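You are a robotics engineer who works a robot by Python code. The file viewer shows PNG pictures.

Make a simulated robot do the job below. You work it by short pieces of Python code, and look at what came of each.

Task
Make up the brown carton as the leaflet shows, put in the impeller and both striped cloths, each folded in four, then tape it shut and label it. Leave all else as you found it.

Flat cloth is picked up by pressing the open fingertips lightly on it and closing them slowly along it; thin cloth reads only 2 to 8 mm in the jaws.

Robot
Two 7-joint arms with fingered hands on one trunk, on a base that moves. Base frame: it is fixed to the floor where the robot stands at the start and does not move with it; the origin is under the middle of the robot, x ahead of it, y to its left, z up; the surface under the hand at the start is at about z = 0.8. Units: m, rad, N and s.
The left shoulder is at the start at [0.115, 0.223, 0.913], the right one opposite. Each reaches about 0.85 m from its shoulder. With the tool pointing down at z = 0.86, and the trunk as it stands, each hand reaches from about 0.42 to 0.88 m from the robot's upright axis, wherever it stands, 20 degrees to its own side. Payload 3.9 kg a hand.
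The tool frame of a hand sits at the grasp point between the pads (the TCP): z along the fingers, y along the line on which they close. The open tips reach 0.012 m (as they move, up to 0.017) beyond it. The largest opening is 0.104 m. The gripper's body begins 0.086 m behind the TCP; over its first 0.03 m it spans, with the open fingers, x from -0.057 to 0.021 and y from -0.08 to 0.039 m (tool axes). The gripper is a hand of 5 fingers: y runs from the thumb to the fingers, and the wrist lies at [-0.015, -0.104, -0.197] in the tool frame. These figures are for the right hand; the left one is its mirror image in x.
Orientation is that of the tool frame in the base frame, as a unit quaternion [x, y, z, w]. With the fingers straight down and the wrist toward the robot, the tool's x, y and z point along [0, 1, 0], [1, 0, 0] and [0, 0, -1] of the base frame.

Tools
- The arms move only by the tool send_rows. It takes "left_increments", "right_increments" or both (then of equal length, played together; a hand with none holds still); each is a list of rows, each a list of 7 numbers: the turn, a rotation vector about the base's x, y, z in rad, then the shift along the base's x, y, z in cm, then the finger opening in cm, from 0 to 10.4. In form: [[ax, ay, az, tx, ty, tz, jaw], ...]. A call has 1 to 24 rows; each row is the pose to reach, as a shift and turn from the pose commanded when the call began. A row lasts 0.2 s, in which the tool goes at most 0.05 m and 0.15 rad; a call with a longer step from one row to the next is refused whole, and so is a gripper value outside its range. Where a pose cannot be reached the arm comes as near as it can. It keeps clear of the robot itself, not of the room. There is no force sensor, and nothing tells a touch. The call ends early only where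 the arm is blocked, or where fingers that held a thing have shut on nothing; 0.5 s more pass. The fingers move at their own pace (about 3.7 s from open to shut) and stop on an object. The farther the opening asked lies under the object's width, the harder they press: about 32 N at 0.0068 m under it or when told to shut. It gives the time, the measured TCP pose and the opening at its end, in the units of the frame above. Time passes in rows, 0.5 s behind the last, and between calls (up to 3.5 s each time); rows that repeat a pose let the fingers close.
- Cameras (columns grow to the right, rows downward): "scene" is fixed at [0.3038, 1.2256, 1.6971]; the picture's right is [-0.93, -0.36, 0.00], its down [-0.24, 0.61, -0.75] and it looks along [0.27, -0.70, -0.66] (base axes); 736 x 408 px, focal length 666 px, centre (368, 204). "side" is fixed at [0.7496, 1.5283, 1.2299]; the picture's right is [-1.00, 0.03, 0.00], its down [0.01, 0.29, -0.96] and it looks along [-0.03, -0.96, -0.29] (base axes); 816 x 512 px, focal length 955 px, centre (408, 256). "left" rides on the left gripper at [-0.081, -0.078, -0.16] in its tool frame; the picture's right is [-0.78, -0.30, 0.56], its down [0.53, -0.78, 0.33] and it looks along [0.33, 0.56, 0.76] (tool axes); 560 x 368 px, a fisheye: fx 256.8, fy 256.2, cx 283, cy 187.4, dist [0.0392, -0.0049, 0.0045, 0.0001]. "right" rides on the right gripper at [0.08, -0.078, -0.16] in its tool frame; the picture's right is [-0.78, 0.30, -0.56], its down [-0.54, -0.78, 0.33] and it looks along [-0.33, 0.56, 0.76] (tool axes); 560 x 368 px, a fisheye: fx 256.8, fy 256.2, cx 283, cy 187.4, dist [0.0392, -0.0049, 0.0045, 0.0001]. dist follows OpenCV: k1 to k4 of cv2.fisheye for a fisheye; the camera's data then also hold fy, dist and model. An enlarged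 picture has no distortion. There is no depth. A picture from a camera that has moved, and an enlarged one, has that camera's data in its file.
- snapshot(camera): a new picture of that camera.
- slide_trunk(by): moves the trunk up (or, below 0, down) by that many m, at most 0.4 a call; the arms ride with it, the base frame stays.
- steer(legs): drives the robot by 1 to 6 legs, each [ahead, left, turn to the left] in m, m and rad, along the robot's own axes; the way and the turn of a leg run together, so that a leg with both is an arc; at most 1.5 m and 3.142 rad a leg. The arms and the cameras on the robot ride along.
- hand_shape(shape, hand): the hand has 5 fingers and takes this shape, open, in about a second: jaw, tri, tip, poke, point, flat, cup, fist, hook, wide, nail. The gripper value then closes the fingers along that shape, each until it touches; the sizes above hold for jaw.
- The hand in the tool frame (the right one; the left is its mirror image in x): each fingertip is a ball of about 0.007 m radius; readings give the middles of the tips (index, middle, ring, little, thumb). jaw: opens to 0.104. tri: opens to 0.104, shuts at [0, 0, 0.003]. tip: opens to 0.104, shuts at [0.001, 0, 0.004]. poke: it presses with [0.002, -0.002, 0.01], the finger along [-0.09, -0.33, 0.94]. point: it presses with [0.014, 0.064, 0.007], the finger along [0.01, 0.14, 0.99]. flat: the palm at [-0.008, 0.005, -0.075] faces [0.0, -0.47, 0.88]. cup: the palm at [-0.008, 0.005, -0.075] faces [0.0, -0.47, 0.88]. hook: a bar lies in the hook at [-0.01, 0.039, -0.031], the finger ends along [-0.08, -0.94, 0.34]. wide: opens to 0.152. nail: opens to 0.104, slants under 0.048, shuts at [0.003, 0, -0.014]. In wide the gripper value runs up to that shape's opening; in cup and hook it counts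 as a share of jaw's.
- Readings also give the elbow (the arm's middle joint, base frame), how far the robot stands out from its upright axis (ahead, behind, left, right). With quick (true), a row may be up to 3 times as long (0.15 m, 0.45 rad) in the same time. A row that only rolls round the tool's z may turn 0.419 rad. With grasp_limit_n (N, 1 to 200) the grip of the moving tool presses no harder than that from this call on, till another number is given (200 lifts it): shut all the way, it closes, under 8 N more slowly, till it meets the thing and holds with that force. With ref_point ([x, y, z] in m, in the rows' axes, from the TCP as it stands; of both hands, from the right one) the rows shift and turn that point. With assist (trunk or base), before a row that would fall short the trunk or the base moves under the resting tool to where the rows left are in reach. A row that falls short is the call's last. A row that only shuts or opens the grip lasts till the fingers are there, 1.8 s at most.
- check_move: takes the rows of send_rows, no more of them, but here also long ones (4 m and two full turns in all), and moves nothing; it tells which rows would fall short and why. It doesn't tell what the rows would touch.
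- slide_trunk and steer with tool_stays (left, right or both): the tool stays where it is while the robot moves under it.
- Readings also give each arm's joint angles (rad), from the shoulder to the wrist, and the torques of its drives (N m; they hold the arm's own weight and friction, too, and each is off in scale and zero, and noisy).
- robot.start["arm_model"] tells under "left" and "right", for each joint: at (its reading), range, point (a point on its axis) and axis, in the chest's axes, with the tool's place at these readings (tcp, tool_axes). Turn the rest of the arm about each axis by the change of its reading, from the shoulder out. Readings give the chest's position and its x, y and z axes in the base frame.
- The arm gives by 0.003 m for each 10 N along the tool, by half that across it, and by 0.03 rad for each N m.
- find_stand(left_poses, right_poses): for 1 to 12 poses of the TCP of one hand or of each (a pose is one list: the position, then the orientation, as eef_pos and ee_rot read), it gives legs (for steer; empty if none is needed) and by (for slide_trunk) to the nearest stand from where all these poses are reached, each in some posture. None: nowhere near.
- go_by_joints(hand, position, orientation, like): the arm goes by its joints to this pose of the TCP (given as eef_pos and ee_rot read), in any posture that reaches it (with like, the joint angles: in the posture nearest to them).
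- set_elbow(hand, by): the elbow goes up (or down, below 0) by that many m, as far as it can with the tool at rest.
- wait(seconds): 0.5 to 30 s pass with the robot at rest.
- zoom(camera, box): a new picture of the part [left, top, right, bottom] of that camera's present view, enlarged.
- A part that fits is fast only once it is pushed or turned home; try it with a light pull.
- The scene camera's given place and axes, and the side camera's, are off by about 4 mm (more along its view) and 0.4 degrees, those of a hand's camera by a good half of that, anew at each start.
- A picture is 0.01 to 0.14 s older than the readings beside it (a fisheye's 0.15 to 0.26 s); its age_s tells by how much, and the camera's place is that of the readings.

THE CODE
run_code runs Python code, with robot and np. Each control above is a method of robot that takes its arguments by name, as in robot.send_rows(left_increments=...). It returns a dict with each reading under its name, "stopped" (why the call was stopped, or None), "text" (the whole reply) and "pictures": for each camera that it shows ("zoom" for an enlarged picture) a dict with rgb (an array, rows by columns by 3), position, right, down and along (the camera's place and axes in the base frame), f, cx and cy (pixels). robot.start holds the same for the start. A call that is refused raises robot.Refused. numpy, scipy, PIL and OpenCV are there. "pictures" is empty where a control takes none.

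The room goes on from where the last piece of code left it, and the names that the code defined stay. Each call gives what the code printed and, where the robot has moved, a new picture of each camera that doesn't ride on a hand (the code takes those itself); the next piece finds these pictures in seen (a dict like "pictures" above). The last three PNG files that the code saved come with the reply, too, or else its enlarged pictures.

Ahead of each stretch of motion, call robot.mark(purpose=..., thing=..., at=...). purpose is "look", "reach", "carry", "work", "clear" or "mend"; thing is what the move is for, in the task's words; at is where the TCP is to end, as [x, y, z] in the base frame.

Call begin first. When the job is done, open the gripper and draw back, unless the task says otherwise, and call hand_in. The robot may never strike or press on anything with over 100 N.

Request:
begin()

```text
The code runs in /workdir/runs/start0.
time_s: 0.0
left_eef_pos: [0.46, 0.2781, 0.9909]
left_ee_rot: [0.707, 0.707, -0.001, 0.0]
left_width: 0.1036
left_shape: jaw
left_fingertips: [[-0.0064, 0.0579, 0.0037], [0.0112, 0.059, 0.0044], [0.028, 0.0602, -0.0001], [0.0426, 0.0566, -0.019], [0.0008, -0.0582, 0.002]]
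left_joint angles: [2.707, 1.134, -1.44, 2.011, 1.71, -1.756, 0.894]
left_joint torques: [8.52, -7.8, 5.59, -3.65, -0.57, 0.43, 0.04]
left_elbow: [0.227, 0.511, 1.022]
right_eef_pos: [0.4593, -0.1718, 0.9793]
right_ee_rot: [0.709, 0.705, 0.0, 0.0]
right_width: 0.1036
right_shape: jaw
right_fingertips: [[0.006, 0.0579, 0.0029], [-0.0105, 0.0595, 0.0037], [-0.0282, 0.0596, -0.0003], [-0.0435, 0.0564, -0.0193], [-0.0001, -0.059, 0.0017]]
right_joint angles: [2.656, 0.864, -1.403, 2.066, -1.44, 1.74, -1.92]
right_joint torques: [9.58, -2.89, 4.73, -3.69, -0.74, -0.24, 0.12]
right_elbow: [0.287, -0.459, 1.062]
trunk travel left (down, up): [-0.062, 0.329]
robot x, y, heading: [-0.0001, -0.0019, -0.002]
stands out: [0.54, 0.46, 0.58, 0.53]
chest position: [0.0803, 0.0004, 0.9266]
chest axes: [[0.9272, -0.0001, -0.3746], [0.0, 1.0, -0.0004], [0.3746, 0.0004, 0.9272]]
at 0 s; pictures: scene, side
```

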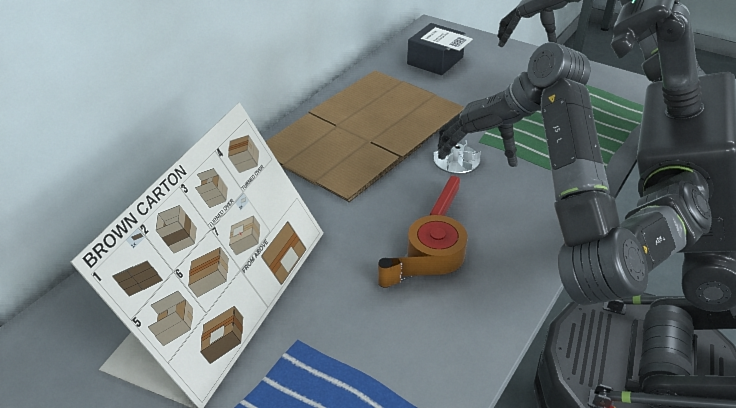

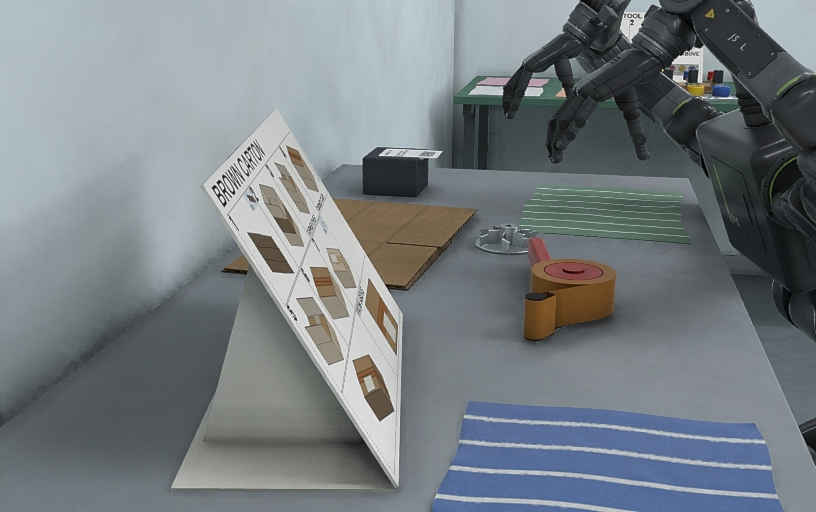

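```python
from PIL import Image
import os, json
print(robot.start.keys())
print(robot.start['arm_model'])
def save(p,name):
    Image.fromarray(np.asarray(p['rgb']).astype(np.uint8)).save(name)
r=robot.zoom(camera='scene',box=[60,90,340,408]); save(r['pictures']['zoom'],'a.png'); print({k:v for k,v in r['pictures']['zoom'].items() if k!='rgb'}, r['pictures']['zoom']['rgb'].shape)
r=robot.snapshot(camera='left'); print(r['pictures'].keys()); save(r['pictures']['left'],'b.png'); print({k:v for k,v in r['pictures']['left'].items() if k!='rgb'})
r=robot.snapshot(camera='right'); save(r['pictures']['right'],'c.png')
```

```text
dict_keys(['stopped', 'text', 'time_s', 'left_eef_pos', 'left_ee_rot', 'left_width', 'left_shape', 'left_fingertips', 'left_joint angles', 'left_joint torques', 'left_elbow', 'right_eef_pos', 'right_ee_rot', 'right_width', 'right_shape', 'right_fingertips', 'right_joint angles', 'right_joint torques', 'right_elbow', 'trunk travel left (down, up)', 'robot x, y, heading', 'stands out', 'chest position', 'chest axes', 'pictures', 'arm_model'])
{'left': {'at': [2.70701, 1.13359, -1.44077, 2.01079, 1.71112, -1.7565, 0.89378], 'range': [[-1.15192, 2.96706], [-0.40143, 2.56563], [-2.56563, 2.56563], [0.03491, 2.51327], [-2.86234, 2.86234], [-2.00713, 2.00713], [-3.00197, 3.00197]], 'point': [[0.0375, 0.1531, 0.0001], [0.0375, 0.2227, 0.0001], [0.0549, 0.3117, 0.0379], [0.1007, 0.511, 0.1435], [0.1215, 0.4497, 0.2182], [0.154, 0.2922, 0.3464], [0.2012, 0.2922, 0.3181]], 'axis': [[0.0002, -1.0, -0.0004], [-0.9081, -0.0003, 0.4188], [-0.1771, -0.9058, -0.3848], [0.9496, -0.0546, -0.3085], [-0.1584, 0.7659, -0.6232], [-0.4006, -0.6267, -0.6684], [-0.8577, -0.0002, 0.5141]], 'slides': [False, False, False, False, False, False, False], 'tcp': [0.3249, 0.2772, 0.2028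], 'tool_axes': [[-0.0003, 1.0, -0.0002], [0.9268, 0.0004, 0.3756], [0.3756, 0.0, -0.9268]]}, 'right': {'at': [2.65569, 0.86394, -1.40324, 2.06717, -1.43937, 1.73957, -1.92073], 'range': [[-1.15192, 2.96706], [-0.40143, 2.56563], [-2.56563, 2.56563], [0.03491, 2.51327], [-2.86234, 2.86234], [-2.00713, 2.00713], [-3.00197, 3.00197]], 'point': [[0.0376, -0.1539, -0.0001], [0.0376, -0.2234, -0.0001], [0.0673, -0.2982, 0.0564], [0.1406, -0.4598, 0.203], [0.1509, -0.3776, 0.2568], [0.1577, -0.1874, 0.3346], [0.2049, -0.1875, 0.3064]], 'axis': [[0.0002, -1.0, -0.0004], [0.8854, 0.0003, -0.4649], [0.302, -0.7606, 0.5747], [-0.9319, -0.1087, 0.346], [0.0327, 0.925, 0.3785], [-0.4802, 0.3466, -0.8058], [0.8586, -0.0021, -0.5126]], 'slides': [False, False, False, False, False, False, False], 'tcp': [0.3289, -0.1727, 0.1914], 'tool_axes': [[0.0039, 1.0, 0.0024], [0.9261, -0.0045, 0.3772], [0.3773, 0.0008, -0.9261]]}}
{'position': array([0.3038, 1.2256, 1.6971]), 'right': array([-0.9315, -0.3638,  0.    ]), 'down': array([-0.2387,  0.611 , -0.7548]), 'along': array([ 0.2746, -0.7031, -0.6559]), 'f': 854.9, 'cx': 472.2, 'cy': 146.3, 'age_s': 0.109} (408, 736, 3)
dict_keys(['left'])
{'position': array([0.3823, 0.1979, 1.1508]), 'right': array([-0.2961, -0.7766, -0.556 ]), 'down': array([-0.7765,  0.5347, -0.3334]), 'along': array([ 0.5562,  0.333 , -0.7614]), 'f': 256.8, 'cx': 283.0, 'cy': 187.4, 'fy': 256.2, 'dist': array([ 0.0392, -0.0049,  0.0045,  0.0001]), 'model': 'fisheye', 'age_s': 0.194}
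at 0 s; pictures: a.png, b.png, c.png
```

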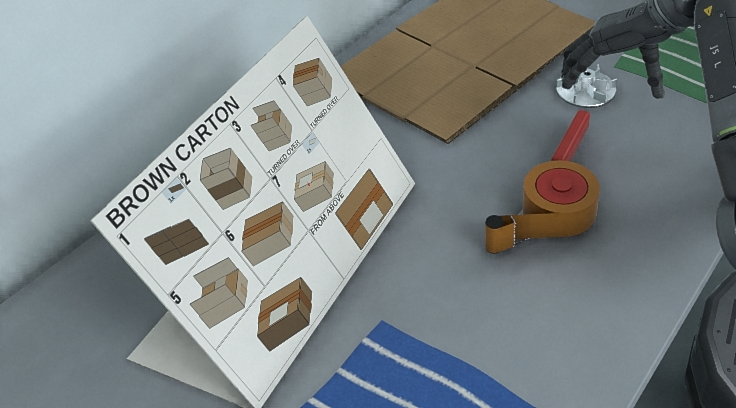

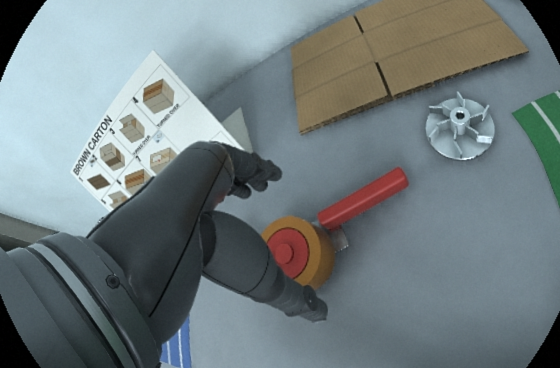

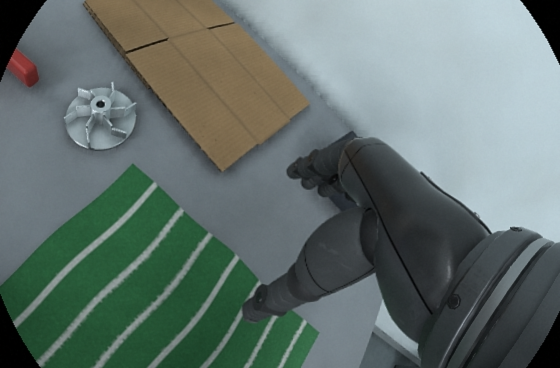

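```python
import cv2
def P(p): return {k:(np.array(v) if k in('position','right','down','along') else v) for k,v in p.items()}
def zoom(cam,box,name=None):
    r=robot.zoom(camera=cam,box=list(box)); p=r['pictures']['zoom']
    if name: save(p,name)
    return p
def snap(cam,name=None):
    p=robot.snapshot(camera=cam)['pictures'][cam]
    if name: save(p,name)
    return p
def ray(p,u,v):
    x=(u-p['cx'])/p['f']; y=(v-p['cy'])/p.get('fy',p['f'])
    if p.get('model')=='fisheye':
        k=p['dist']; td=np.hypot(x,y); t=td
        for i in range(20):
            t=td/(1+k[0]*t**2+k[1]*t**4+k[2]*t**6+k[3]*t**8)
        d=np.array([x/max(td,1e-9)*np.sin(t),y/max(td,1e-9)*np.sin(t),np.cos(t)])
    else: d=np.array([x,y,1.])
    w=d[0]*np.array(p['right'])+d[1]*np.array(p['down'])+d[2]*np.array(p['along'])
    return np.array(p['position'],float),w/np.linalg.norm(w)
def onz(p,u,v,z):
    o,d=ray(p,u,v); return o+d*(z-o[2])/d[2]
def proj(p,X):
    X=np.asarray(X,float); d=X-np.array(p['position'])
    c=np.stack([d@np.array(p['right']),d@np.array(p['down']),d@np.array(p['along'])],-1)
    if p.get('model')=='fisheye':
        k=p['dist']; r=np.hypot(c[...,0],c[...,1]); t=np.arctan2(r,c[...,2])
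        td=t*(1+k[0]*t**2+k[1]*t**4+k[2]*t**6+k[3]*t**8)
        return np.stack([p['cx']+p['f']*td*c[...,0]/np.maximum(r,1e-9),p['cy']+p['fy']*td*c[...,1]/np.maximum(r,1e-9)],-1)
    return np.stack([p['cx']+p['f']*c[...,0]/c[...,2],p['cy']+p.get('fy',p['f'])*c[...,1]/c[...,2]],-1)
def tri(obs):
    A=np.zeros((3,3));b=np.zeros(3);rs=[]
    for p,u,v in obs:
        o,d=ray(p,u,v);M=np.eye(3)-np.outer(d,d);A+=M;b+=M@o;rs.append((o,M))
    X=np.linalg.solve(A,b)
    return X,[round(float(np.linalg.norm(M@(X-o))),4) for o,M in rs]
np.set_printoptions(precision=4,suppress=True,linewidth=150)
S0=robot.start['pictures']['scene']; D0=robot.start['pictures']['side']
L0=snap('left');R0=snap('right')
for a,b in [((241,103),(277,109)),((71,262),(202,185)),((324,234),(403,318)),((203,408),(398,487))]:
    print(tri([(S0,*a),(D0,*b)]))
zoom('scene',[100,215,222,283+20],'a.png');zoom('scene',[170,125,292,213],'b.png');zoom('scene',[140,275,262,365],'c.png')
```

```text
(array([0.8702, 0.3831, 1.0691]), [0.0001, 0.0001])
(array([0.8861, 0.8012, 1.0693]), [0.0002, 0.0002])
(array([0.7224, 0.3841, 0.8041]), [0.0025, 0.0025])
(array([0.7372, 0.7976, 0.8033]), [0.0021, 0.0021])
at 0 s; pictures: a.png, b.png, c.png
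```

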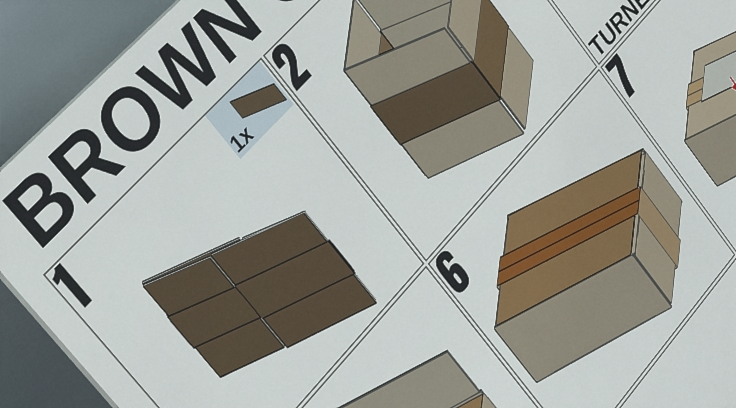

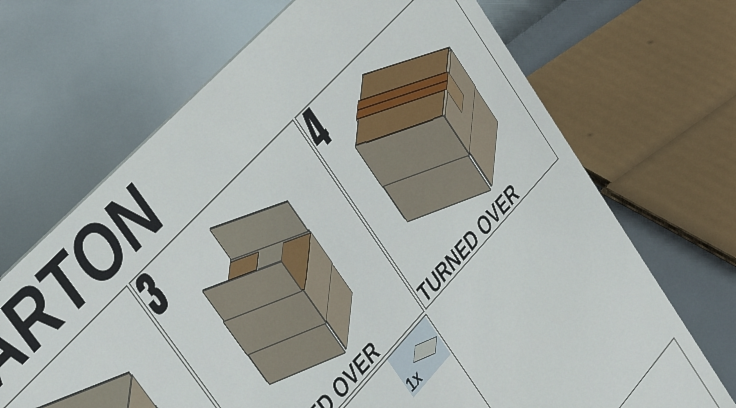

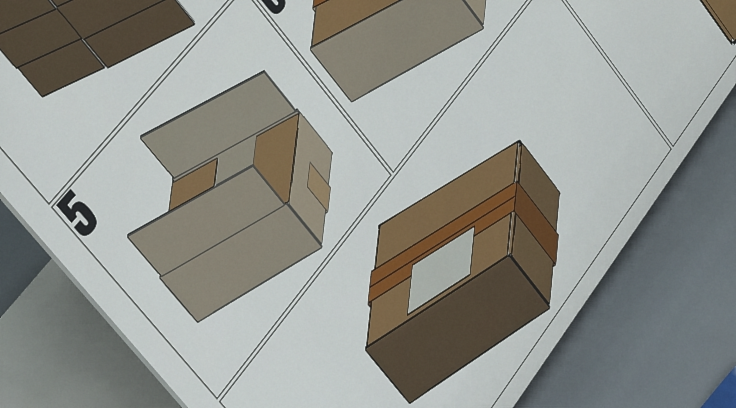

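```python
def plane_mosaic(cam,base,O,U,Vv,W,H,ppm,tile=(122,68)):
    us,vs=np.meshgrid(np.arange(int(W*ppm))/ppm,np.arange(int(H*ppm))/ppm)
    X=O+us[...,None]*U+vs[...,None]*Vv
    uv=proj(base,X); out=np.zeros(X.shape,np.uint8); done=np.zeros(X.shape[:2],bool)
    h,w=base['rgb'].shape[:2]
    x0,y0=np.maximum(uv.reshape(-1,2).min(0),0); x1,y1=np.minimum(uv.reshape(-1,2).max(0),[w,h])
    for y in np.arange(y0,y1,tile[1]-3):
        for x in np.arange(x0,x1,tile[0]-3):
            xx=min(x,w-tile[0]); yy=min(y,h-tile[1])
            m=(uv[...,0]>=xx)&(uv[...,0]<xx+tile[0])&(uv[...,1]>=yy)&(uv[...,1]<yy+tile[1])&~done
            if not m.any(): continue
            z=zoom(cam,[int(xx),int(yy),int(xx)+tile[0],int(yy)+tile[1]])
            q=proj(z,X).astype(np.float32); hh,ww=z['rgb'].shape[:2]
            ok=(q[...,0]>0)&(q[...,0]<ww-1)&(q[...,1]>0)&(q[...,1]<hh-1)&~done
            im=cv2.remap(np.asarray(z['rgb']).astype(np.uint8),q[...,0],q[...,1],cv2.INTER_CUBIC)
            out[ok]=im[ok]; done|=ok
    return out
O=np.array([0.8861,0.8012,1.0693]);U=np.array([0.8702,0.3831,1.0691])-O;Vv=np.array([0.7372,0.7976,0.8033])-O
W_=np.linalg.norm(U);H_=np.linalg.norm(Vv);U/=W_;Vv/=H_
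leaf=plane_mosaic('scene',S0,O,U,Vv,W_,H_,3600)
Image.fromarray(leaf).save('a.png')
```

```text
at 0 s; pictures: a.png
```

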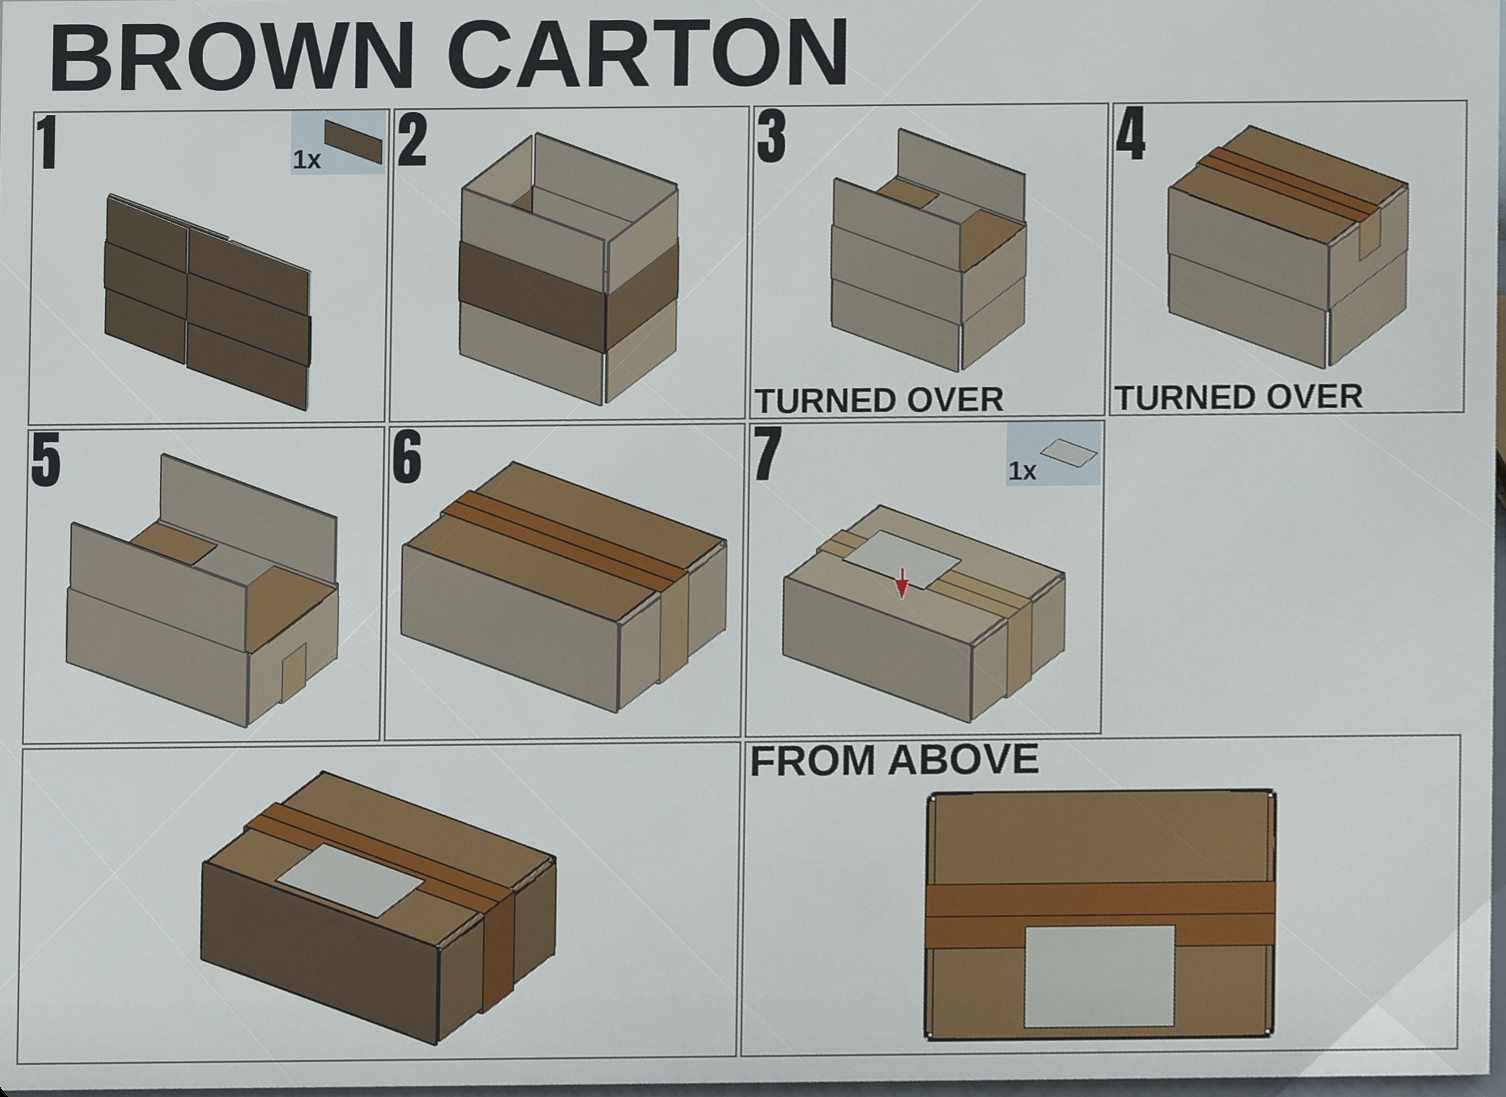

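```python
def grid_overlay(img,x1,y1,ppm,step=0.05):
    # image: up = +x, left = +y ; top-left = (x1,y1)
    img=img.copy(); H,W=img.shape[:2]
    for x in np.arange(np.floor(x1/step)*step,x1-H/ppm,-step):
        v=int(round((x1-x)*ppm)); cv2.line(img,(0,v),(12,v),(255,255,0),1); cv2.putText(img,'%.2f'%x,(14,v+4),0,0.4,(255,255,0),1)
        for y in np.arange(np.floor(y1/step)*step,y1-W/ppm,-step):
            u=int(round((y1-y)*ppm)); cv2.drawMarker(img,(u,v),(255,255,0),cv2.MARKER_CROSS,5,1)
    for y in np.arange(np.floor(y1/step)*step,y1-W/ppm,-step):
        u=int(round((y1-y)*ppm)); cv2.putText(img,'%.2f'%y,(u-16,12),0,0.35,(255,255,0),1)
    return img
def ortho(p,x0,x1,y0,y1,z,ppm=2000,step=0.05,grid=True):
    us,vs=np.meshgrid(np.arange(int((y1-y0)*ppm))/ppm,np.arange(int((x1-x0)*ppm))/ppm)
    X=np.stack([x1-vs,y1-us,np.full_like(us,z)],-1); q=proj(p,X).astype(np.float32)
    im=cv2.remap(np.asarray(p['rgb']).astype(np.uint8),q[...,0],q[...,1],cv2.INTER_CUBIC)
    return grid_overlay(im,x1,y1,ppm,step) if grid else im
def orthoz(cam,base,x0,x1,y0,y1,z,ppm=2000,step=0.05,tile=(184,102)):
    im=plane_mosaic(cam,base,np.array([x1,y1,z]),np.array([0,-1.,0]),np.array([-1.,0,0]),y1-y0,x1-x0,ppm,tile)
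    return grid_overlay(im,x1,y1,ppm,step)
Image.fromarray(orthoz('scene',S0,0.15,1.1,-0.75,1.15,0.80,900,0.1)).save('a.png')
Image.fromarray(ortho(L0,0.2,1.0,-0.5,0.7,0.80,1000,0.1)).save('b.png')
Image.fromarray(ortho(R0,0.2,1.0,-0.7,0.5,0.80,1000,0.1)).save('c.png')
```

```text
at 0 s; pictures: a.png, b.png, c.png
```

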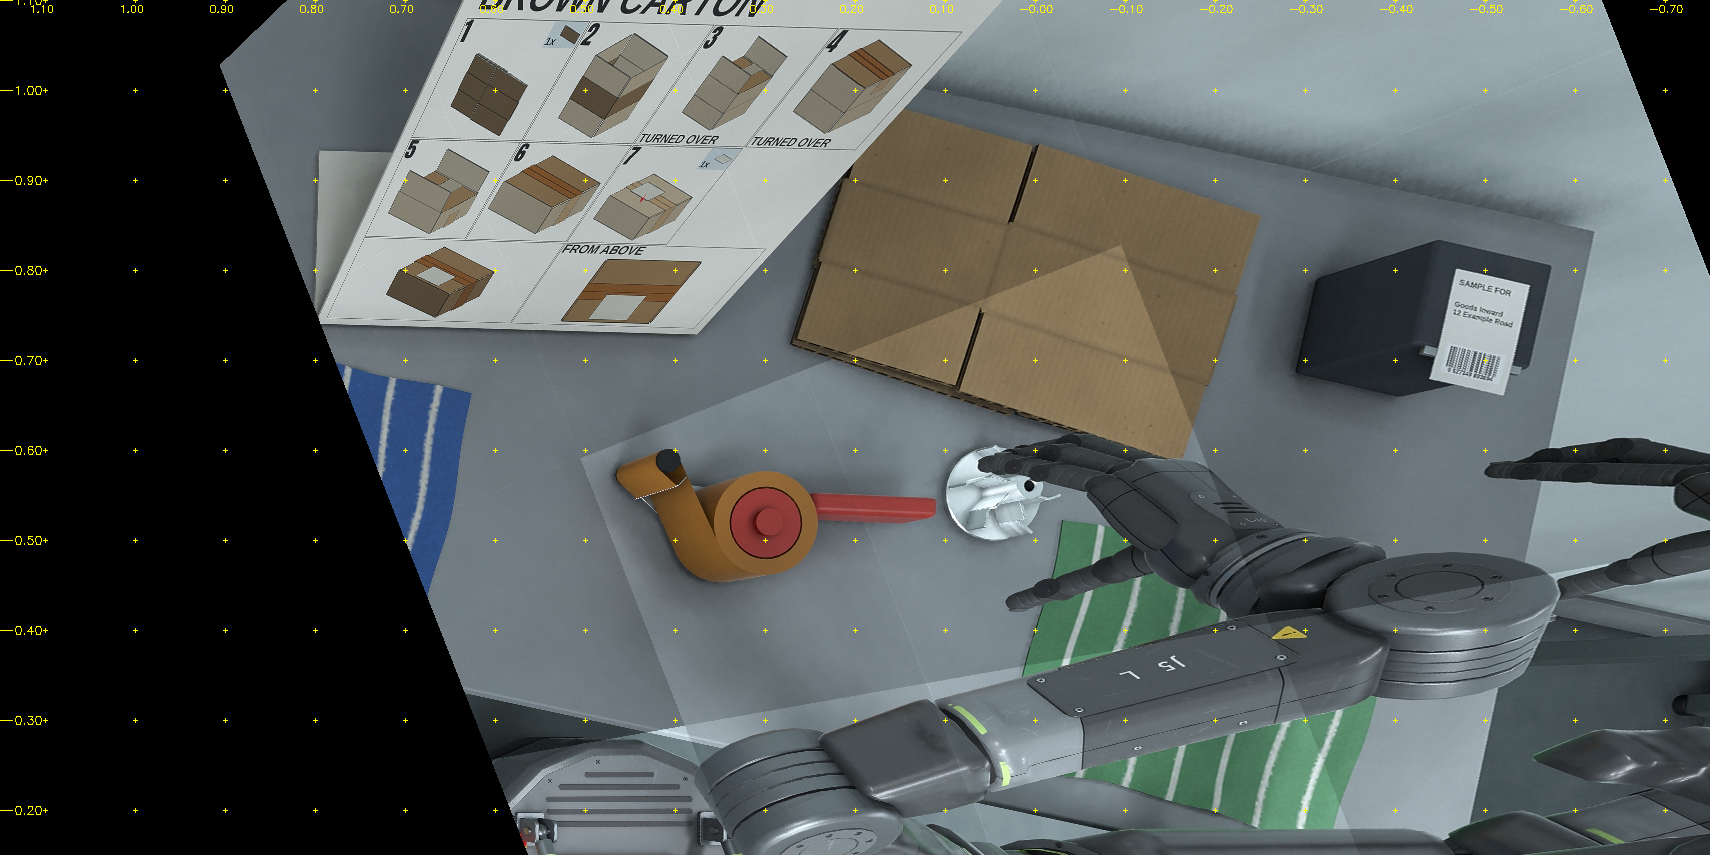

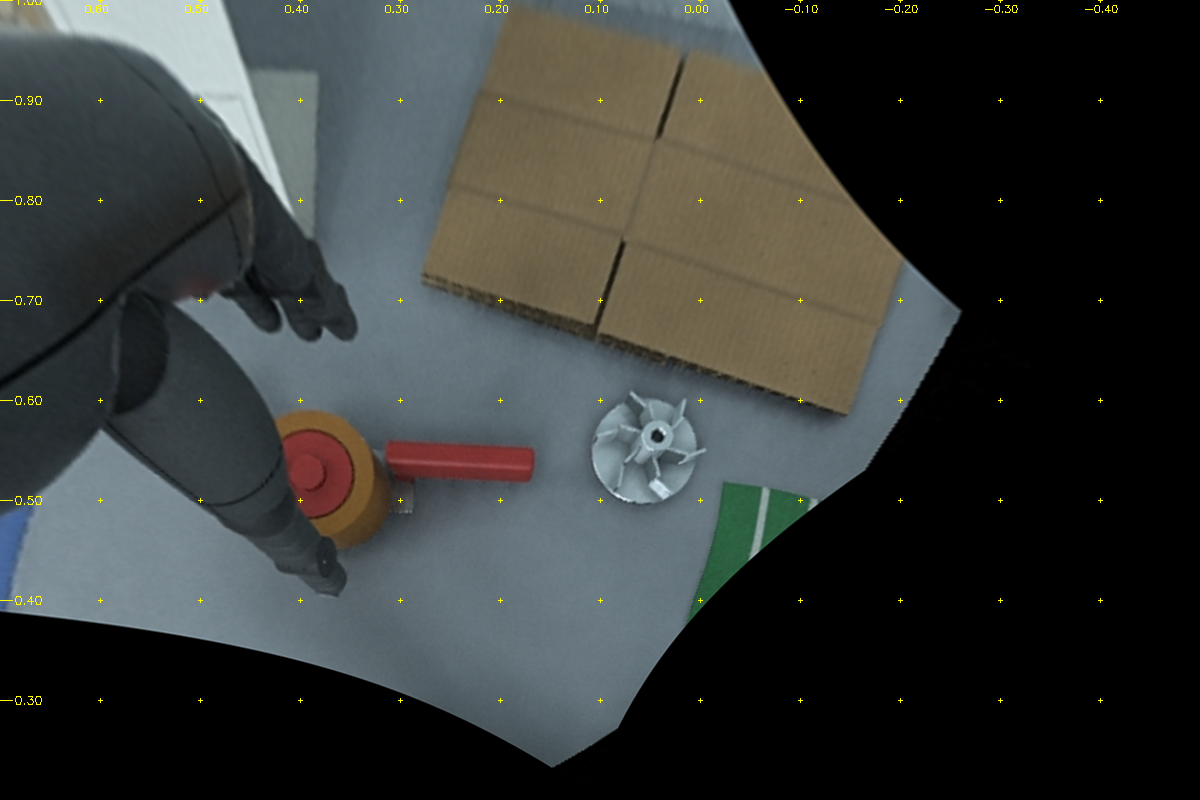

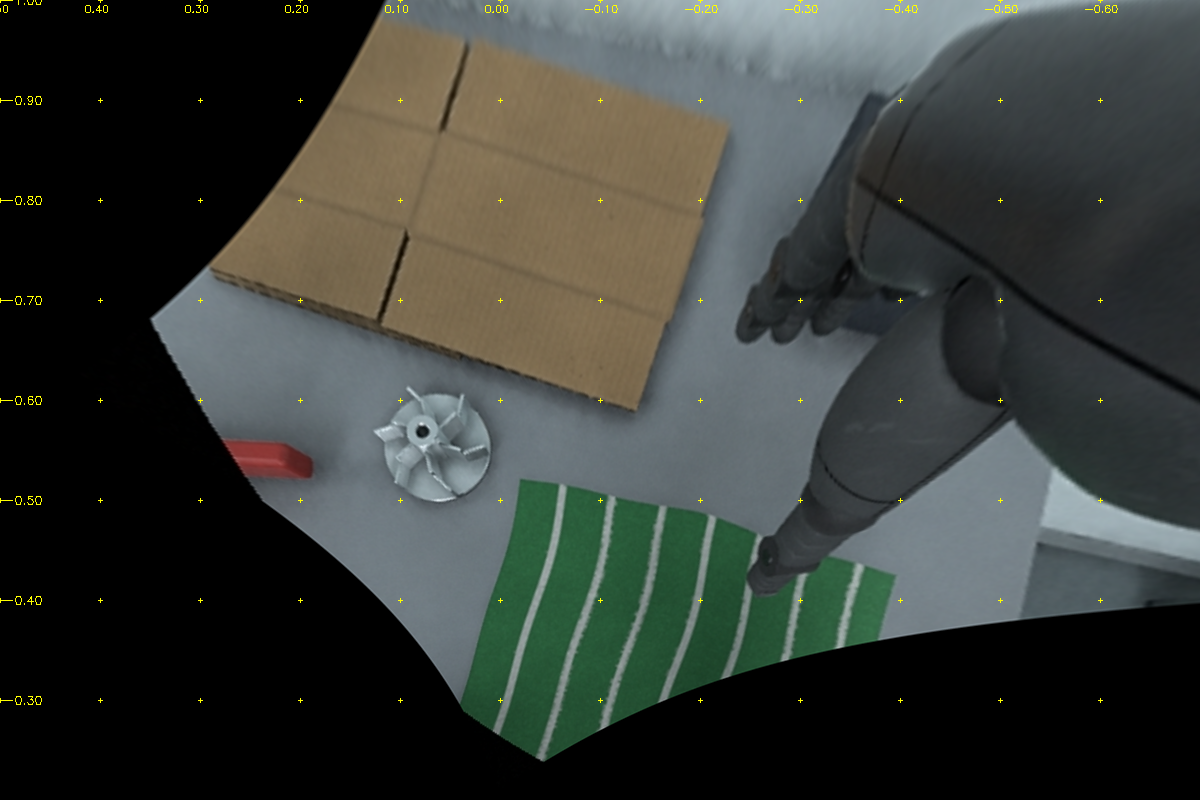

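```python
T1=zoom('scene',[350,170,500,300],'a.png');T2=zoom('side',[490,220,650,350],'b.png');T3=zoom('left',[230,150,430,310],'c.png')
```

```text
at 0 s; pictures: a.png, b.png, c.png
```

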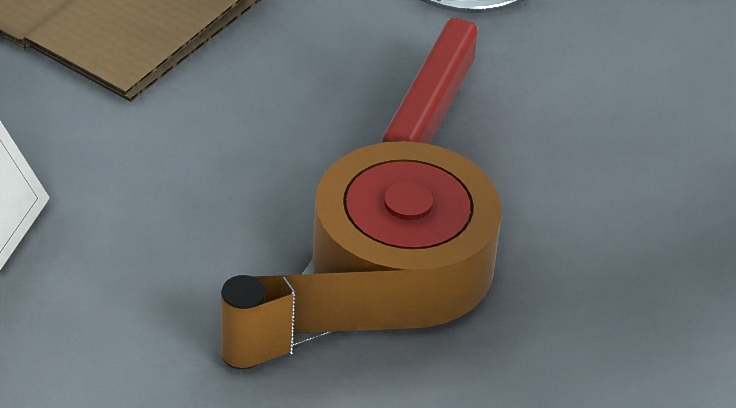

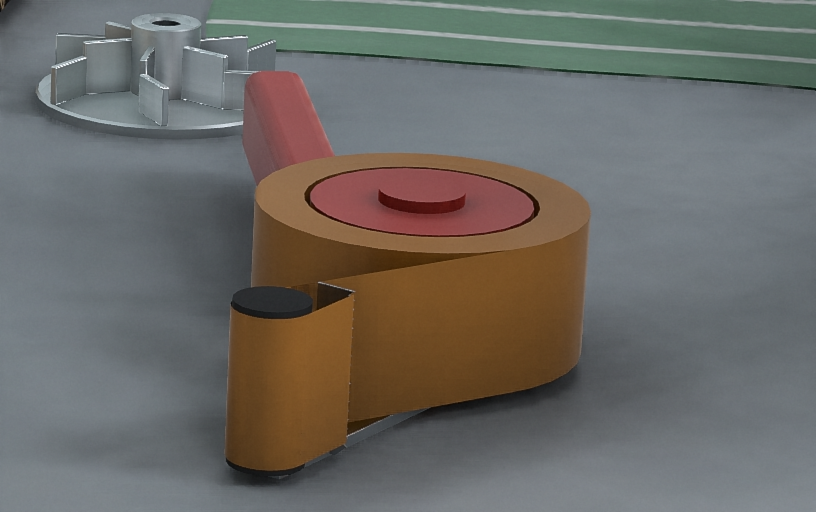

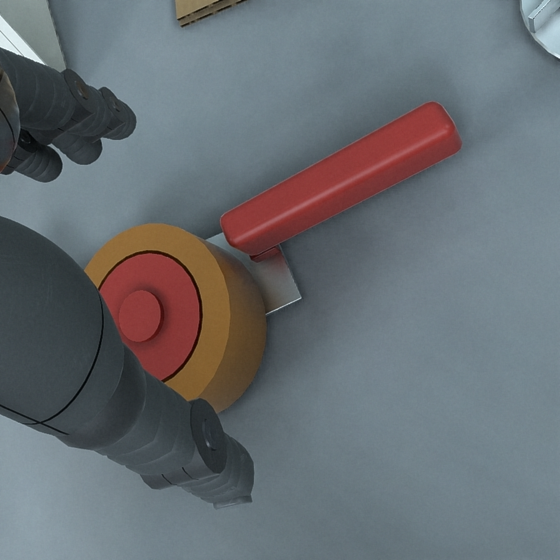

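```python
C1=zoom('side',[320,185,490,295],'a.png');C2=zoom('scene',[390,15,500,80],'b.png');C3=zoom('side',[340,130,476,215],'c.png')
```

```text
at 0 s; pictures: a.png, b.png, c.png
```

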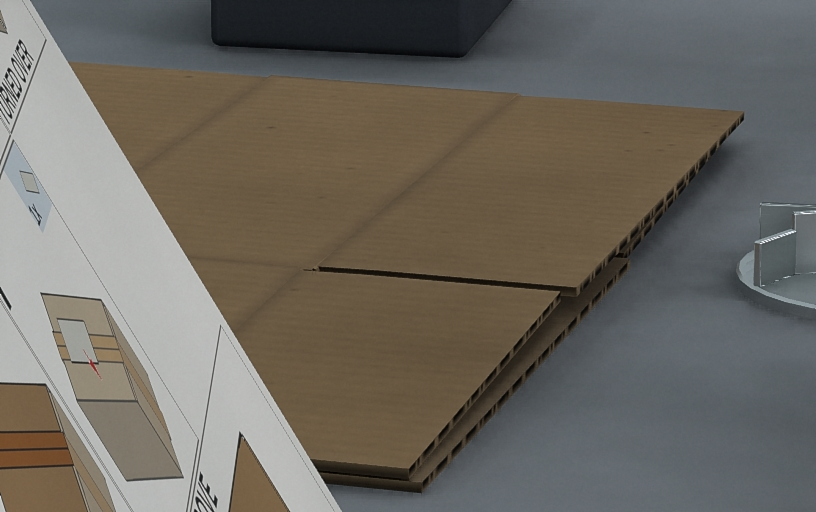

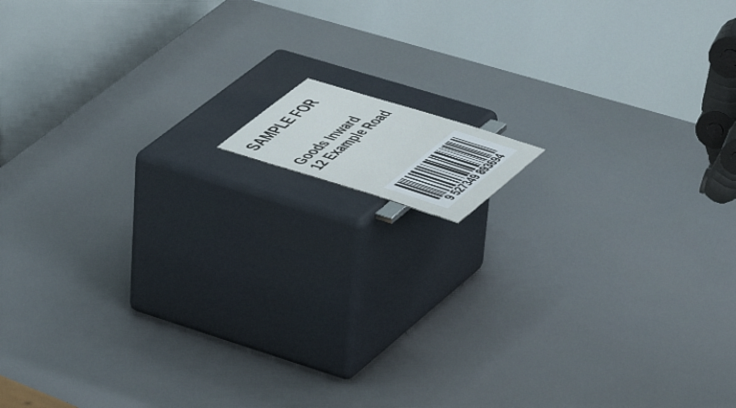

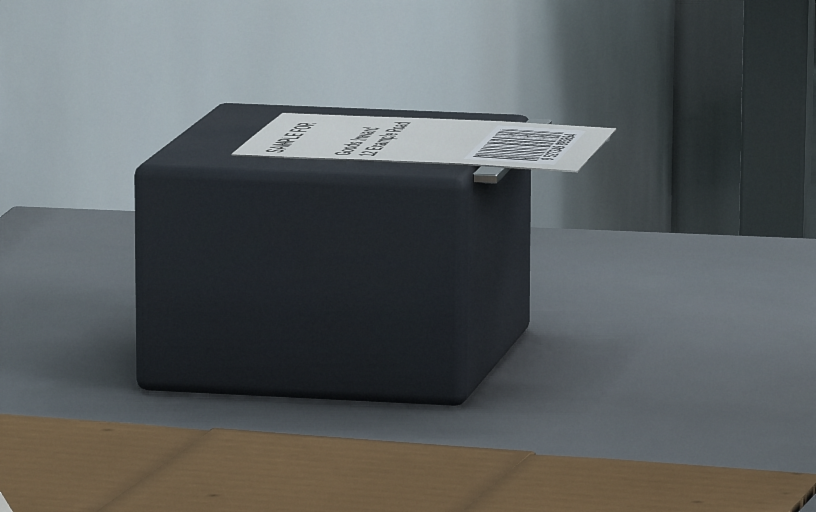

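```python
H1=zoom('side',[480,0,760,176],'a.png');H2=zoom('scene',[420,60,600,180],'b.png');H3=zoom('side',[600,60,816,420],'c.png')
print(robot.start['text'][:1500])
```

```text
time_s: 0.0
left_eef_pos: [0.46, 0.2781, 0.9909]
left_ee_rot: [0.707, 0.707, -0.001, 0.0]
left_width: 0.1036
left_shape: jaw
left_fingertips: [[-0.0064, 0.0579, 0.0037], [0.0112, 0.059, 0.0044], [0.028, 0.0602, -0.0001], [0.0426, 0.0566, -0.019], [0.0008, -0.0582, 0.002]]
left_joint angles: [2.707, 1.134, -1.44, 2.011, 1.71, -1.756, 0.894]
left_joint torques: [8.52, -7.8, 5.59, -3.65, -0.57, 0.43, 0.04]
left_elbow: [0.227, 0.511, 1.022]
right_eef_pos: [0.4593, -0.1718, 0.9793]
right_ee_rot: [0.709, 0.705, 0.0, 0.0]
right_width: 0.1036
right_shape: jaw
right_fingertips: [[0.006, 0.0579, 0.0029], [-0.0105, 0.0595, 0.0037], [-0.0282, 0.0596, -0.0003], [-0.0435, 0.0564, -0.0193], [-0.0001, -0.059, 0.0017]]
right_joint angles: [2.656, 0.864, -1.403, 2.066, -1.44, 1.74, -1.92]
right_joint torques: [9.58, -2.89, 4.73, -3.69, -0.74, -0.24, 0.12]
right_elbow: [0.287, -0.459, 1.062]
trunk travel left (down, up): [-0.062, 0.329]
robot x, y, heading: [-0.0001, -0.0019, -0.002]
stands out: [0.54, 0.46, 0.58, 0.53]
chest position: [0.0803, 0.0004, 0.9266]
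chest axes: [[0.9272, -0.0001, -0.3746], [0.0, 1.0, -0.0004], [0.3746, 0.0004, 0.9272]]
at 0 s; pictures: a.png, b.png, c.png
```

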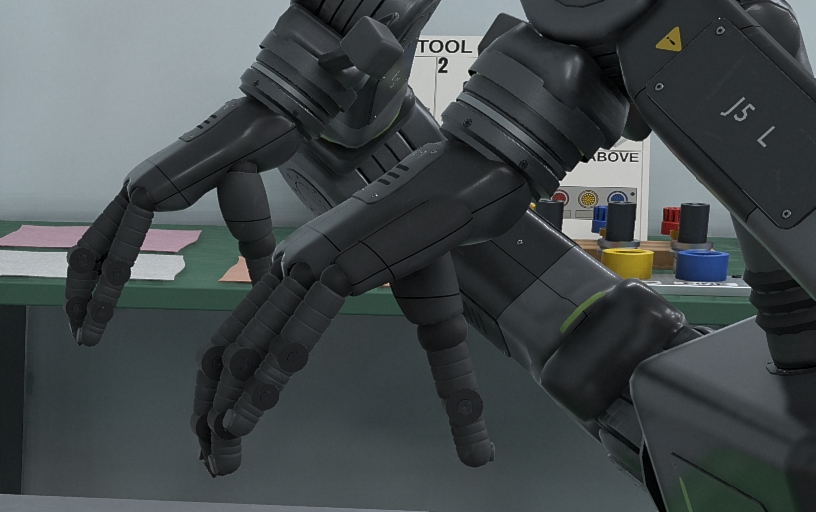

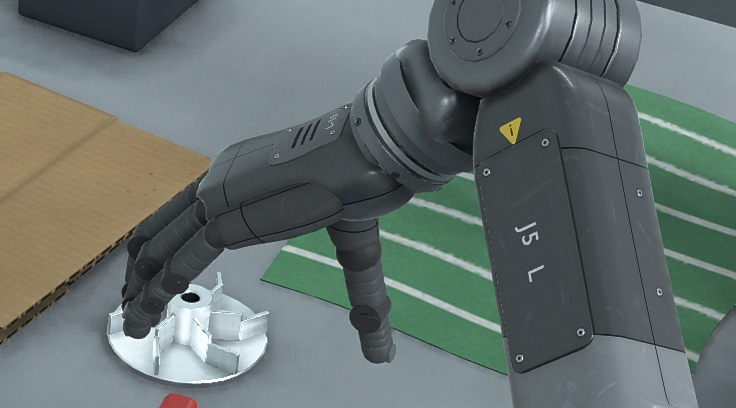

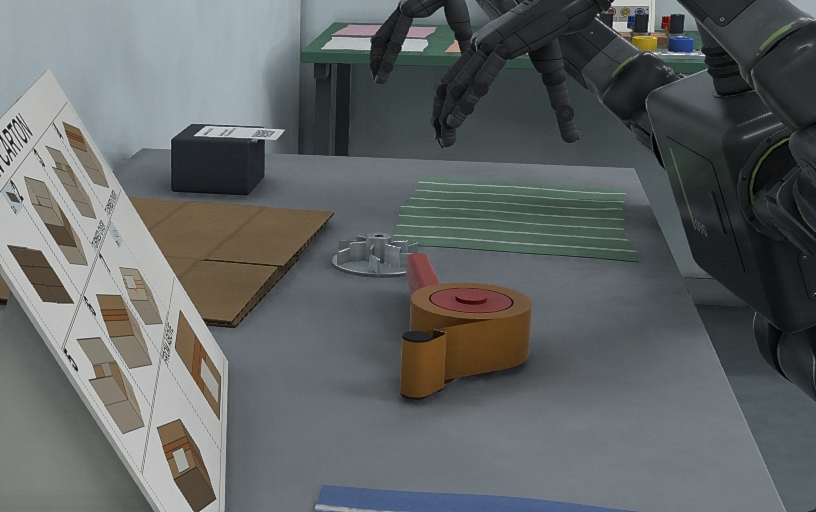

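```python
E1=zoom('scene',[255,60,475,205],'a.png');E2=zoom('left',[280,0,540,200],'b.png');E3=zoom('right',[50,0,320,200],'c.png')
print(E2['rgb'].shape,E2.get('model'),E2['f'],E3['f'])
```

```text
(560, 560, 3) None 252.8 321.3
at 0 s; pictures: a.png, b.png, c.png
```

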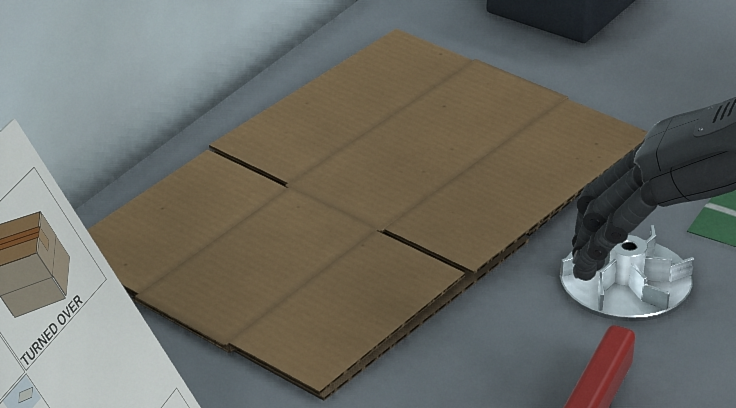

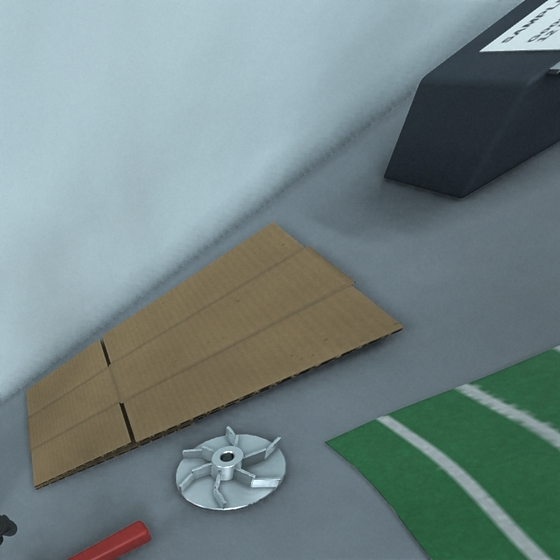

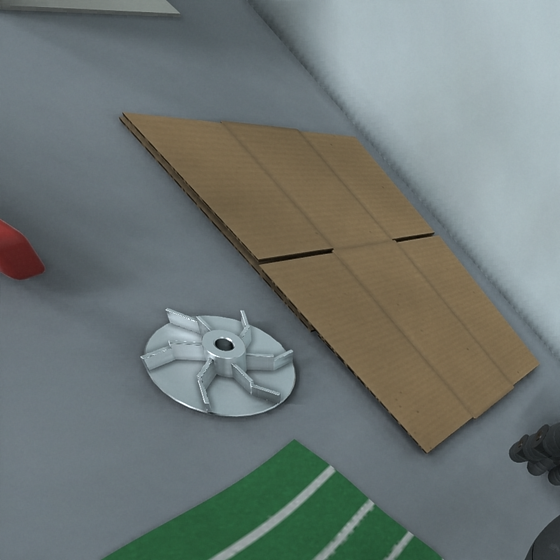

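```python
feat={
'nearR_top':[(C1,744,112),(E2,403,327),(E3,428,452)],
'farR_top':[(E1,395,29),(E2,274,222),(E3,539,367)],
'nearL_top':[(C1,410,469),(E1,321,391),(E2,35,485),(E3,123,113)],
'slot_near_long':[(C1,578,289),(E1,476,270),(E2,136,441),(E3,261,263)],
'slot_near_in':[(C1,319,267),(E1,383,230),(E2,121,403),(E3,333,251)],
'slot_far_in':[(E1,288,185),(E2,108,365),(E3,394,240)],
'slot_far_long':[(E1,210,146),(E2,103,340),(E3,436,235)],
'wall_R_near':[(C1,517,94),(E1,569,97),(E2,355,283),(E3,474,420)],
'wall_R_far':[(C1,274,76),(E1,476,59),(E2,306,246),(E3,514,384)],
'hub':[(T2,166,22),(E1,629,246),(E2,227,457),(E3,225,344)],
'green_FL':[(E1,687,231),(E2,325,442),(E3,294,439)],
'lab_farL':[(C2,217,147),(C3,232,154),(E2,479,52)],
'lab_farR':[(C2,308,79),(C3,281,113)],
'lab_nearL':[(C2,457,223),(C3,578,171)],
'lab_nearR':[(C2,546,149),(C3,616,128)],
'blk_bot_nearL':[(C2,350,378),(C3,464,404),(E2,462,198)],
'blk_bot_farL':[(C2,131,309),(C3,138,389),(E2,384,178)],
'roller_top':[(T1,243,291),(T2,271,301)],
'blade_tip_top':[(T1,294,292),(T2,354,292)],
'blade_root_top':[(T1,284,277),(T2,318,283)],
'blade_tip_bot':[(T1,292,353),(T2,347,444)],
'rollhub_top':[(T1,409,198),(T2,421,190),(T3,139,315)],
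}
for k,o in feat.items(): print(k,*tri(o))
```

```text
nearR_top [ 0.5764 -0.1334  0.8167] [0.0027, 0.0018, 0.0041]
farR_top [ 0.8525 -0.2297  0.8101] [0.0019, 0.0019, 0.0009]
nearL_top [0.7169 0.2749 0.8108] [0.0031, 0.0014, 0.0019, 0.003]
slot_near_long [0.6568 0.1066 0.8181] [0.0043, 0.0012, 0.0016, 0.0047]
slot_near_in [0.7426 0.0816 0.8173] [0.0031, 0.0023, 0.0025, 0.0033]
slot_far_in [0.8413 0.0508 0.8174] [0.0002, 0.0019, 0.0018]
slot_far_long [0.9252 0.0201 0.8142] [0.0029, 0.0065, 0.0039]
wall_R_near [ 0.6617 -0.1661  0.8154] [0.0019, 0.0035, 0.0027, 0.0009]
wall_R_far [ 0.7586 -0.1942  0.8189] [0.0041, 0.0027, 0.0028, 0.0047]
hub [0.5466 0.0588 0.8371] [0.0033, 0.0032, 0.0024, 0.0025]
green_FL [ 0.5186 -0.0215  0.8048] [0.0023, 0.0029, 0.0006]
lab_farL [ 0.7522 -0.3146  0.8794] [0.0048, 0.0025, 0.0028]
lab_farR [ 0.7352 -0.3795  0.8832] [0.0029, 0.0029]
lab_nearL [ 0.6417 -0.2797  0.8825] [0.0035, 0.0035]
lab_nearR [ 0.6246 -0.3553  0.8823] [0.0035, 0.0035]
blk_bot_nearL [ 0.6781 -0.2759  0.8059] [0.0047, 0.0027, 0.0021]
blk_bot_farL [ 0.7832 -0.3023  0.8042] [0.0043, 0.0021, 0.0026]
roller_top [0.5678 0.4636 0.8591] [0.0024, 0.0024]
blade_tip_top [0.5411 0.4537 0.8584] [0.0027, 0.0027]
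blade_root_top [0.5504 0.4443 0.8581] [0.0026, 0.0026]
blade_tip_bot [0.5409 0.4535 0.8088] [0.0025, 0.0025]
rollhub_top [0.5026 0.3595 0.8604] [0.0032, 0.0028, 0.0005]
at 0 s; pictures: none, as the robot has not moved
```

```python
from scipy.spatial.transform import Rotation as Rot, Slerp
from scipy.optimize import least_squares
ST=dict(robot.start)
def pose(h,st=None):
    st=st or ST
    return np.array(st[h+'_eef_pos'],float),Rot.from_quat(st[h+'_ee_rot']).as_matrix()
def tips(h,st=None):
    st=st or ST; p,R=pose(h,st); return p+np.array(st[h+'_fingertips'])@R.T
def tag(p,cam,st=None):
    p['cam']=cam; p['Rt']=pose(cam,st)[1] if cam in('left','right') else np.eye(3)
    if 'raw' not in p: p['raw']={k:np.array(p[k],float) for k in('position','right','down','along')}
    return p
for ps,c in (([S0,T1,C2,E1,H2],'scene'),([D0,T2,C1,C3,H1,H3],'side'),([L0,T3,E2],'left'),([R0,E3],'right')):
    for p in ps: tag(p,c)
CAL={c:np.zeros(6) for c in('scene','side','left','right')}
def fix(p,cal=None):
    c=(cal or CAL)[p['cam']]; Rt=p['Rt']; dR=Rot.from_rotvec(Rt@c[:3]).as_matrix()
    p['position']=p['raw']['position']+Rt@c[3:]
    for k in('right','down','along'): p[k]=dR@p['raw'][k]
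    return p
known=[(H1,474,452,tips('left')[4]),(H1,226,459,tips('left')[1]),(H2,378,349,tips('left')[4]),(H1,238,421,tips('left')[3]),(T3,229,484,tips('left')[4])]
print([ (proj(p,X).round(0),u,v) for p,u,v,X in known])
feat['leaf1']=[(S0,241,103),(D0,277,109)];feat['leaf2']=[(S0,71,262),(D0,202,185)]
def BA(feat,known,sigk=0.0015):
    names=list(feat); cams=list(CAL)
    X0=np.array([tri(feat[n])[0] for n in names])
    pics={id(o[0]):o[0] for n in names for o in feat[n]}; pics.update({id(k[0]):k[0] for k in known})
    def res(x):
        cal={c:x[6*i:6*i+6] for i,c in enumerate(cams)}; X=x[24:].reshape(-1,3); r=[]
        for p in pics.values(): fix(p,cal)
        for c in cams:
            s=1 if c in('scene','side') else 0.6
            r+=list(cal[c][:3]/(0.005*s))+list(cal[c][3:]/(0.004*s))
        for n,Xi in zip(names,X):
            for p,u,v in feat[n]:
                r+=list((proj(p,Xi)-[u,v])/(1.5 if p['f']>1000 else 1.0))
        for p,u,v,Xk in known:
            d=np.linalg.norm(Xk-p['position']); r+=list((proj(p,Xk)-[u,v])*d/p['f']/sigk)
        return np.array(r)
    s=least_squares(res,np.r_[np.concatenate([CAL[c] for c in cams]),X0.ravel()],loss='soft_l1')
    for i,c in enumerate(cams): CAL[c]=s.x[6*i:6*i+6].copy()
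    for p in pics.values(): fix(p)
    return s
s=BA(feat,known[:4]); print(CAL)
F={}
for k,o in feat.items(): F[k],e=tri(o); print(k,F[k],e)
print([ (proj(p,X).round(0),u,v) for p,u,v,X in known])
```

```text
[(array([464., 455.]), 474, 452), (array([214., 467.]), 226, 459), (array([381., 358.]), 378, 349), (array([234., 428.]), 238, 421), (array([219., 466.]), 229, 484)]
{'scene': array([ 0.0019, -0.002 , -0.0034, -0.001 ,  0.0051,  0.0013]), 'side': array([ 0.0017,  0.0002,  0.0025,  0.0002, -0.0029, -0.0011]), 'left': array([ 0.0003, -0.    , -0.0006,  0.0001,  0.0007,  0.0001]), 'right': array([ 0.0013, -0.0018, -0.0008,  0.0002, -0.0012,  0.0042])}
nearR_top [ 0.5786 -0.1352  0.8124] [0.0003, 0.0002, 0.0006]
farR_top [ 0.8505 -0.2288  0.8082] [0.0008, 0.0013, 0.002]
nearL_top [0.718  0.2753 0.8071] [0.0004, 0.0009, 0.002, 0.001]
slot_near_long [0.6578 0.1062 0.8141] [0.0016, 0.0014, 0.0006, 0.0019]
slot_near_in [0.7438 0.0813 0.8134] [0.0005, 0.0001, 0.0007, 0.0007]
slot_far_in [0.8407 0.0509 0.8144] [0.0007, 0.0013, 0.0008]
slot_far_long [0.9245 0.0203 0.8114] [0.0025, 0.0036, 0.0015]
wall_R_near [ 0.6629 -0.1677  0.811 ] [0.0016, 0.0006, 0.0003, 0.0017]
wall_R_far [ 0.7602 -0.1958  0.8146] [0.0016, 0.0007, 0.0001, 0.0023]
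hub [0.5473 0.058  0.8329] [0.0003, 0.0004, 0.0005, 0.0001]
green_FL [ 0.5178 -0.0221  0.8008] [0.0004, 0.0001, 0.0004]
lab_farL [ 0.7546 -0.3192  0.875 ] [0.0003, 0.0002, 0.0003]
lab_farR [ 0.7378 -0.3936  0.8747] [0.0003, 0.0003]
lab_nearL [ 0.6435 -0.2915  0.8745] [0.0003, 0.0003]
lab_nearR [ 0.6261 -0.3687  0.8738] [0.0, 0.0]
blk_bot_nearL [ 0.6804 -0.2809  0.8007] [0.0004, 0.0005, 0.0002]
blk_bot_farL [ 0.7857 -0.3064  0.7995] [0.0002, 0.0004, 0.0003]
roller_top [0.5693 0.4642 0.8559] [0.0, 0.0]
blade_tip_top [0.5426 0.4542 0.8551] [0.0002, 0.0002]
blade_root_top [0.5518 0.4448 0.8548] [0.0001, 0.0001]
blade_tip_bot [0.5423 0.4546 0.8058] [0.0001, 0.0001]
rollhub_top [0.5039 0.3608 0.8575] [0.0002, 0.0001, 0.0002]
leaf1 [0.8727 0.3809 1.0655] [0.0009, 0.0009]
leaf2 [0.8873 0.8037 1.0682] [0.0001, 0.0001]
[(array([474., 450.]), 474, 452), (array([223., 461.]), 226, 459), (array([378., 349.]), 378, 349), (array([243., 423.]), 238, 421), (array([220., 468.]), 229, 484)]
at 0 s; pictures: none, as the robot has not moved
```

```python
for p in (H3,H1,H2,T3,L0,R0,S0,D0): fix(p)
print('front edge',onz(H3,635,169,0.8),onz(H3,785,510,0.8),onz(S0,487,408,0.8),onz(S0,560,289,0.8))
print('back',onz(C3,15,208,0.8),onz(S0,423,15,0.8),onz(D0,0,427,0.8),onz(S0,0,326,0.8))
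print('green',[onz(H3,*q,0.801) for q in [(420,179),(626,192),(638,261)]])
print('blue',[onz(D0,*q,0.801) for q in [(469,402),(755,424)]],onz(S0,298,340,0.801))
print('chest front', proj(H3,np.array([[0.2,0,0.9],[0.2,0,0.8],[0.1,0,0.8],[0.1,0,0.7]])))
def quat(R): return list(Rot.from_matrix(R).as_quat())
def Rz(a): return Rot.from_rotvec([0,0,np.radians(a)]).as_matrix()
def Rx(a): return Rot.from_rotvec([np.radians(a),0,0]).as_matrix()
def Ry(a): return Rot.from_rotvec([0,np.radians(a),0]).as_matrix()
DOWN=np.array([[0,1,0],[1,0,0],[0,0,-1.]]).T
print(robot.find_stand(left_poses=[[0.80,0.22,0.815]+quat(Rz(-19)@DOWN)],right_poses=[[0.70,-0.15,0.815]+quat(Rz(-19)@DOWN)]))
G1=zoom('scene',[480,130,736,408],'a.png')
```

```text
front edge [ 0.1012 -0.4337  0.8   ] [0.3426 0.6772 0.8   ] [0.3382 0.6446 0.8   ] [0.2727 0.3624 0.8   ]
back [ 0.8372 -0.6061  0.8   ] [ 0.8366 -0.6075  0.8   ] [1.1225 0.6734 0.8   ] [1.1471 0.7876 0.8   ]
green [array([ 0.4315, -0.3708,  0.801 ]), array([ 0.1611, -0.282 ,  0.801 ]), array([0.2512, 0.0576, 0.801 ])]
blue [array([0.6617, 0.6327, 0.801 ]), array([0.3867, 0.6897, 0.801 ])] [0.6611 0.6331 0.801 ]
chest front [[673.8343 164.4044]
 [665.8667 247.8261]
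 [749.9509 247.1903]
 [740.7841 327.515 ]]
{'stopped': None, 'text': 'legs: [[0.15, 0.15, 0.0]]\nby: 0.1', 'legs': [[0.15, 0.15, 0.0]], 'by': 0.1, 'pictures': {}}
at 0 s; pictures: scene, side, a.png
```

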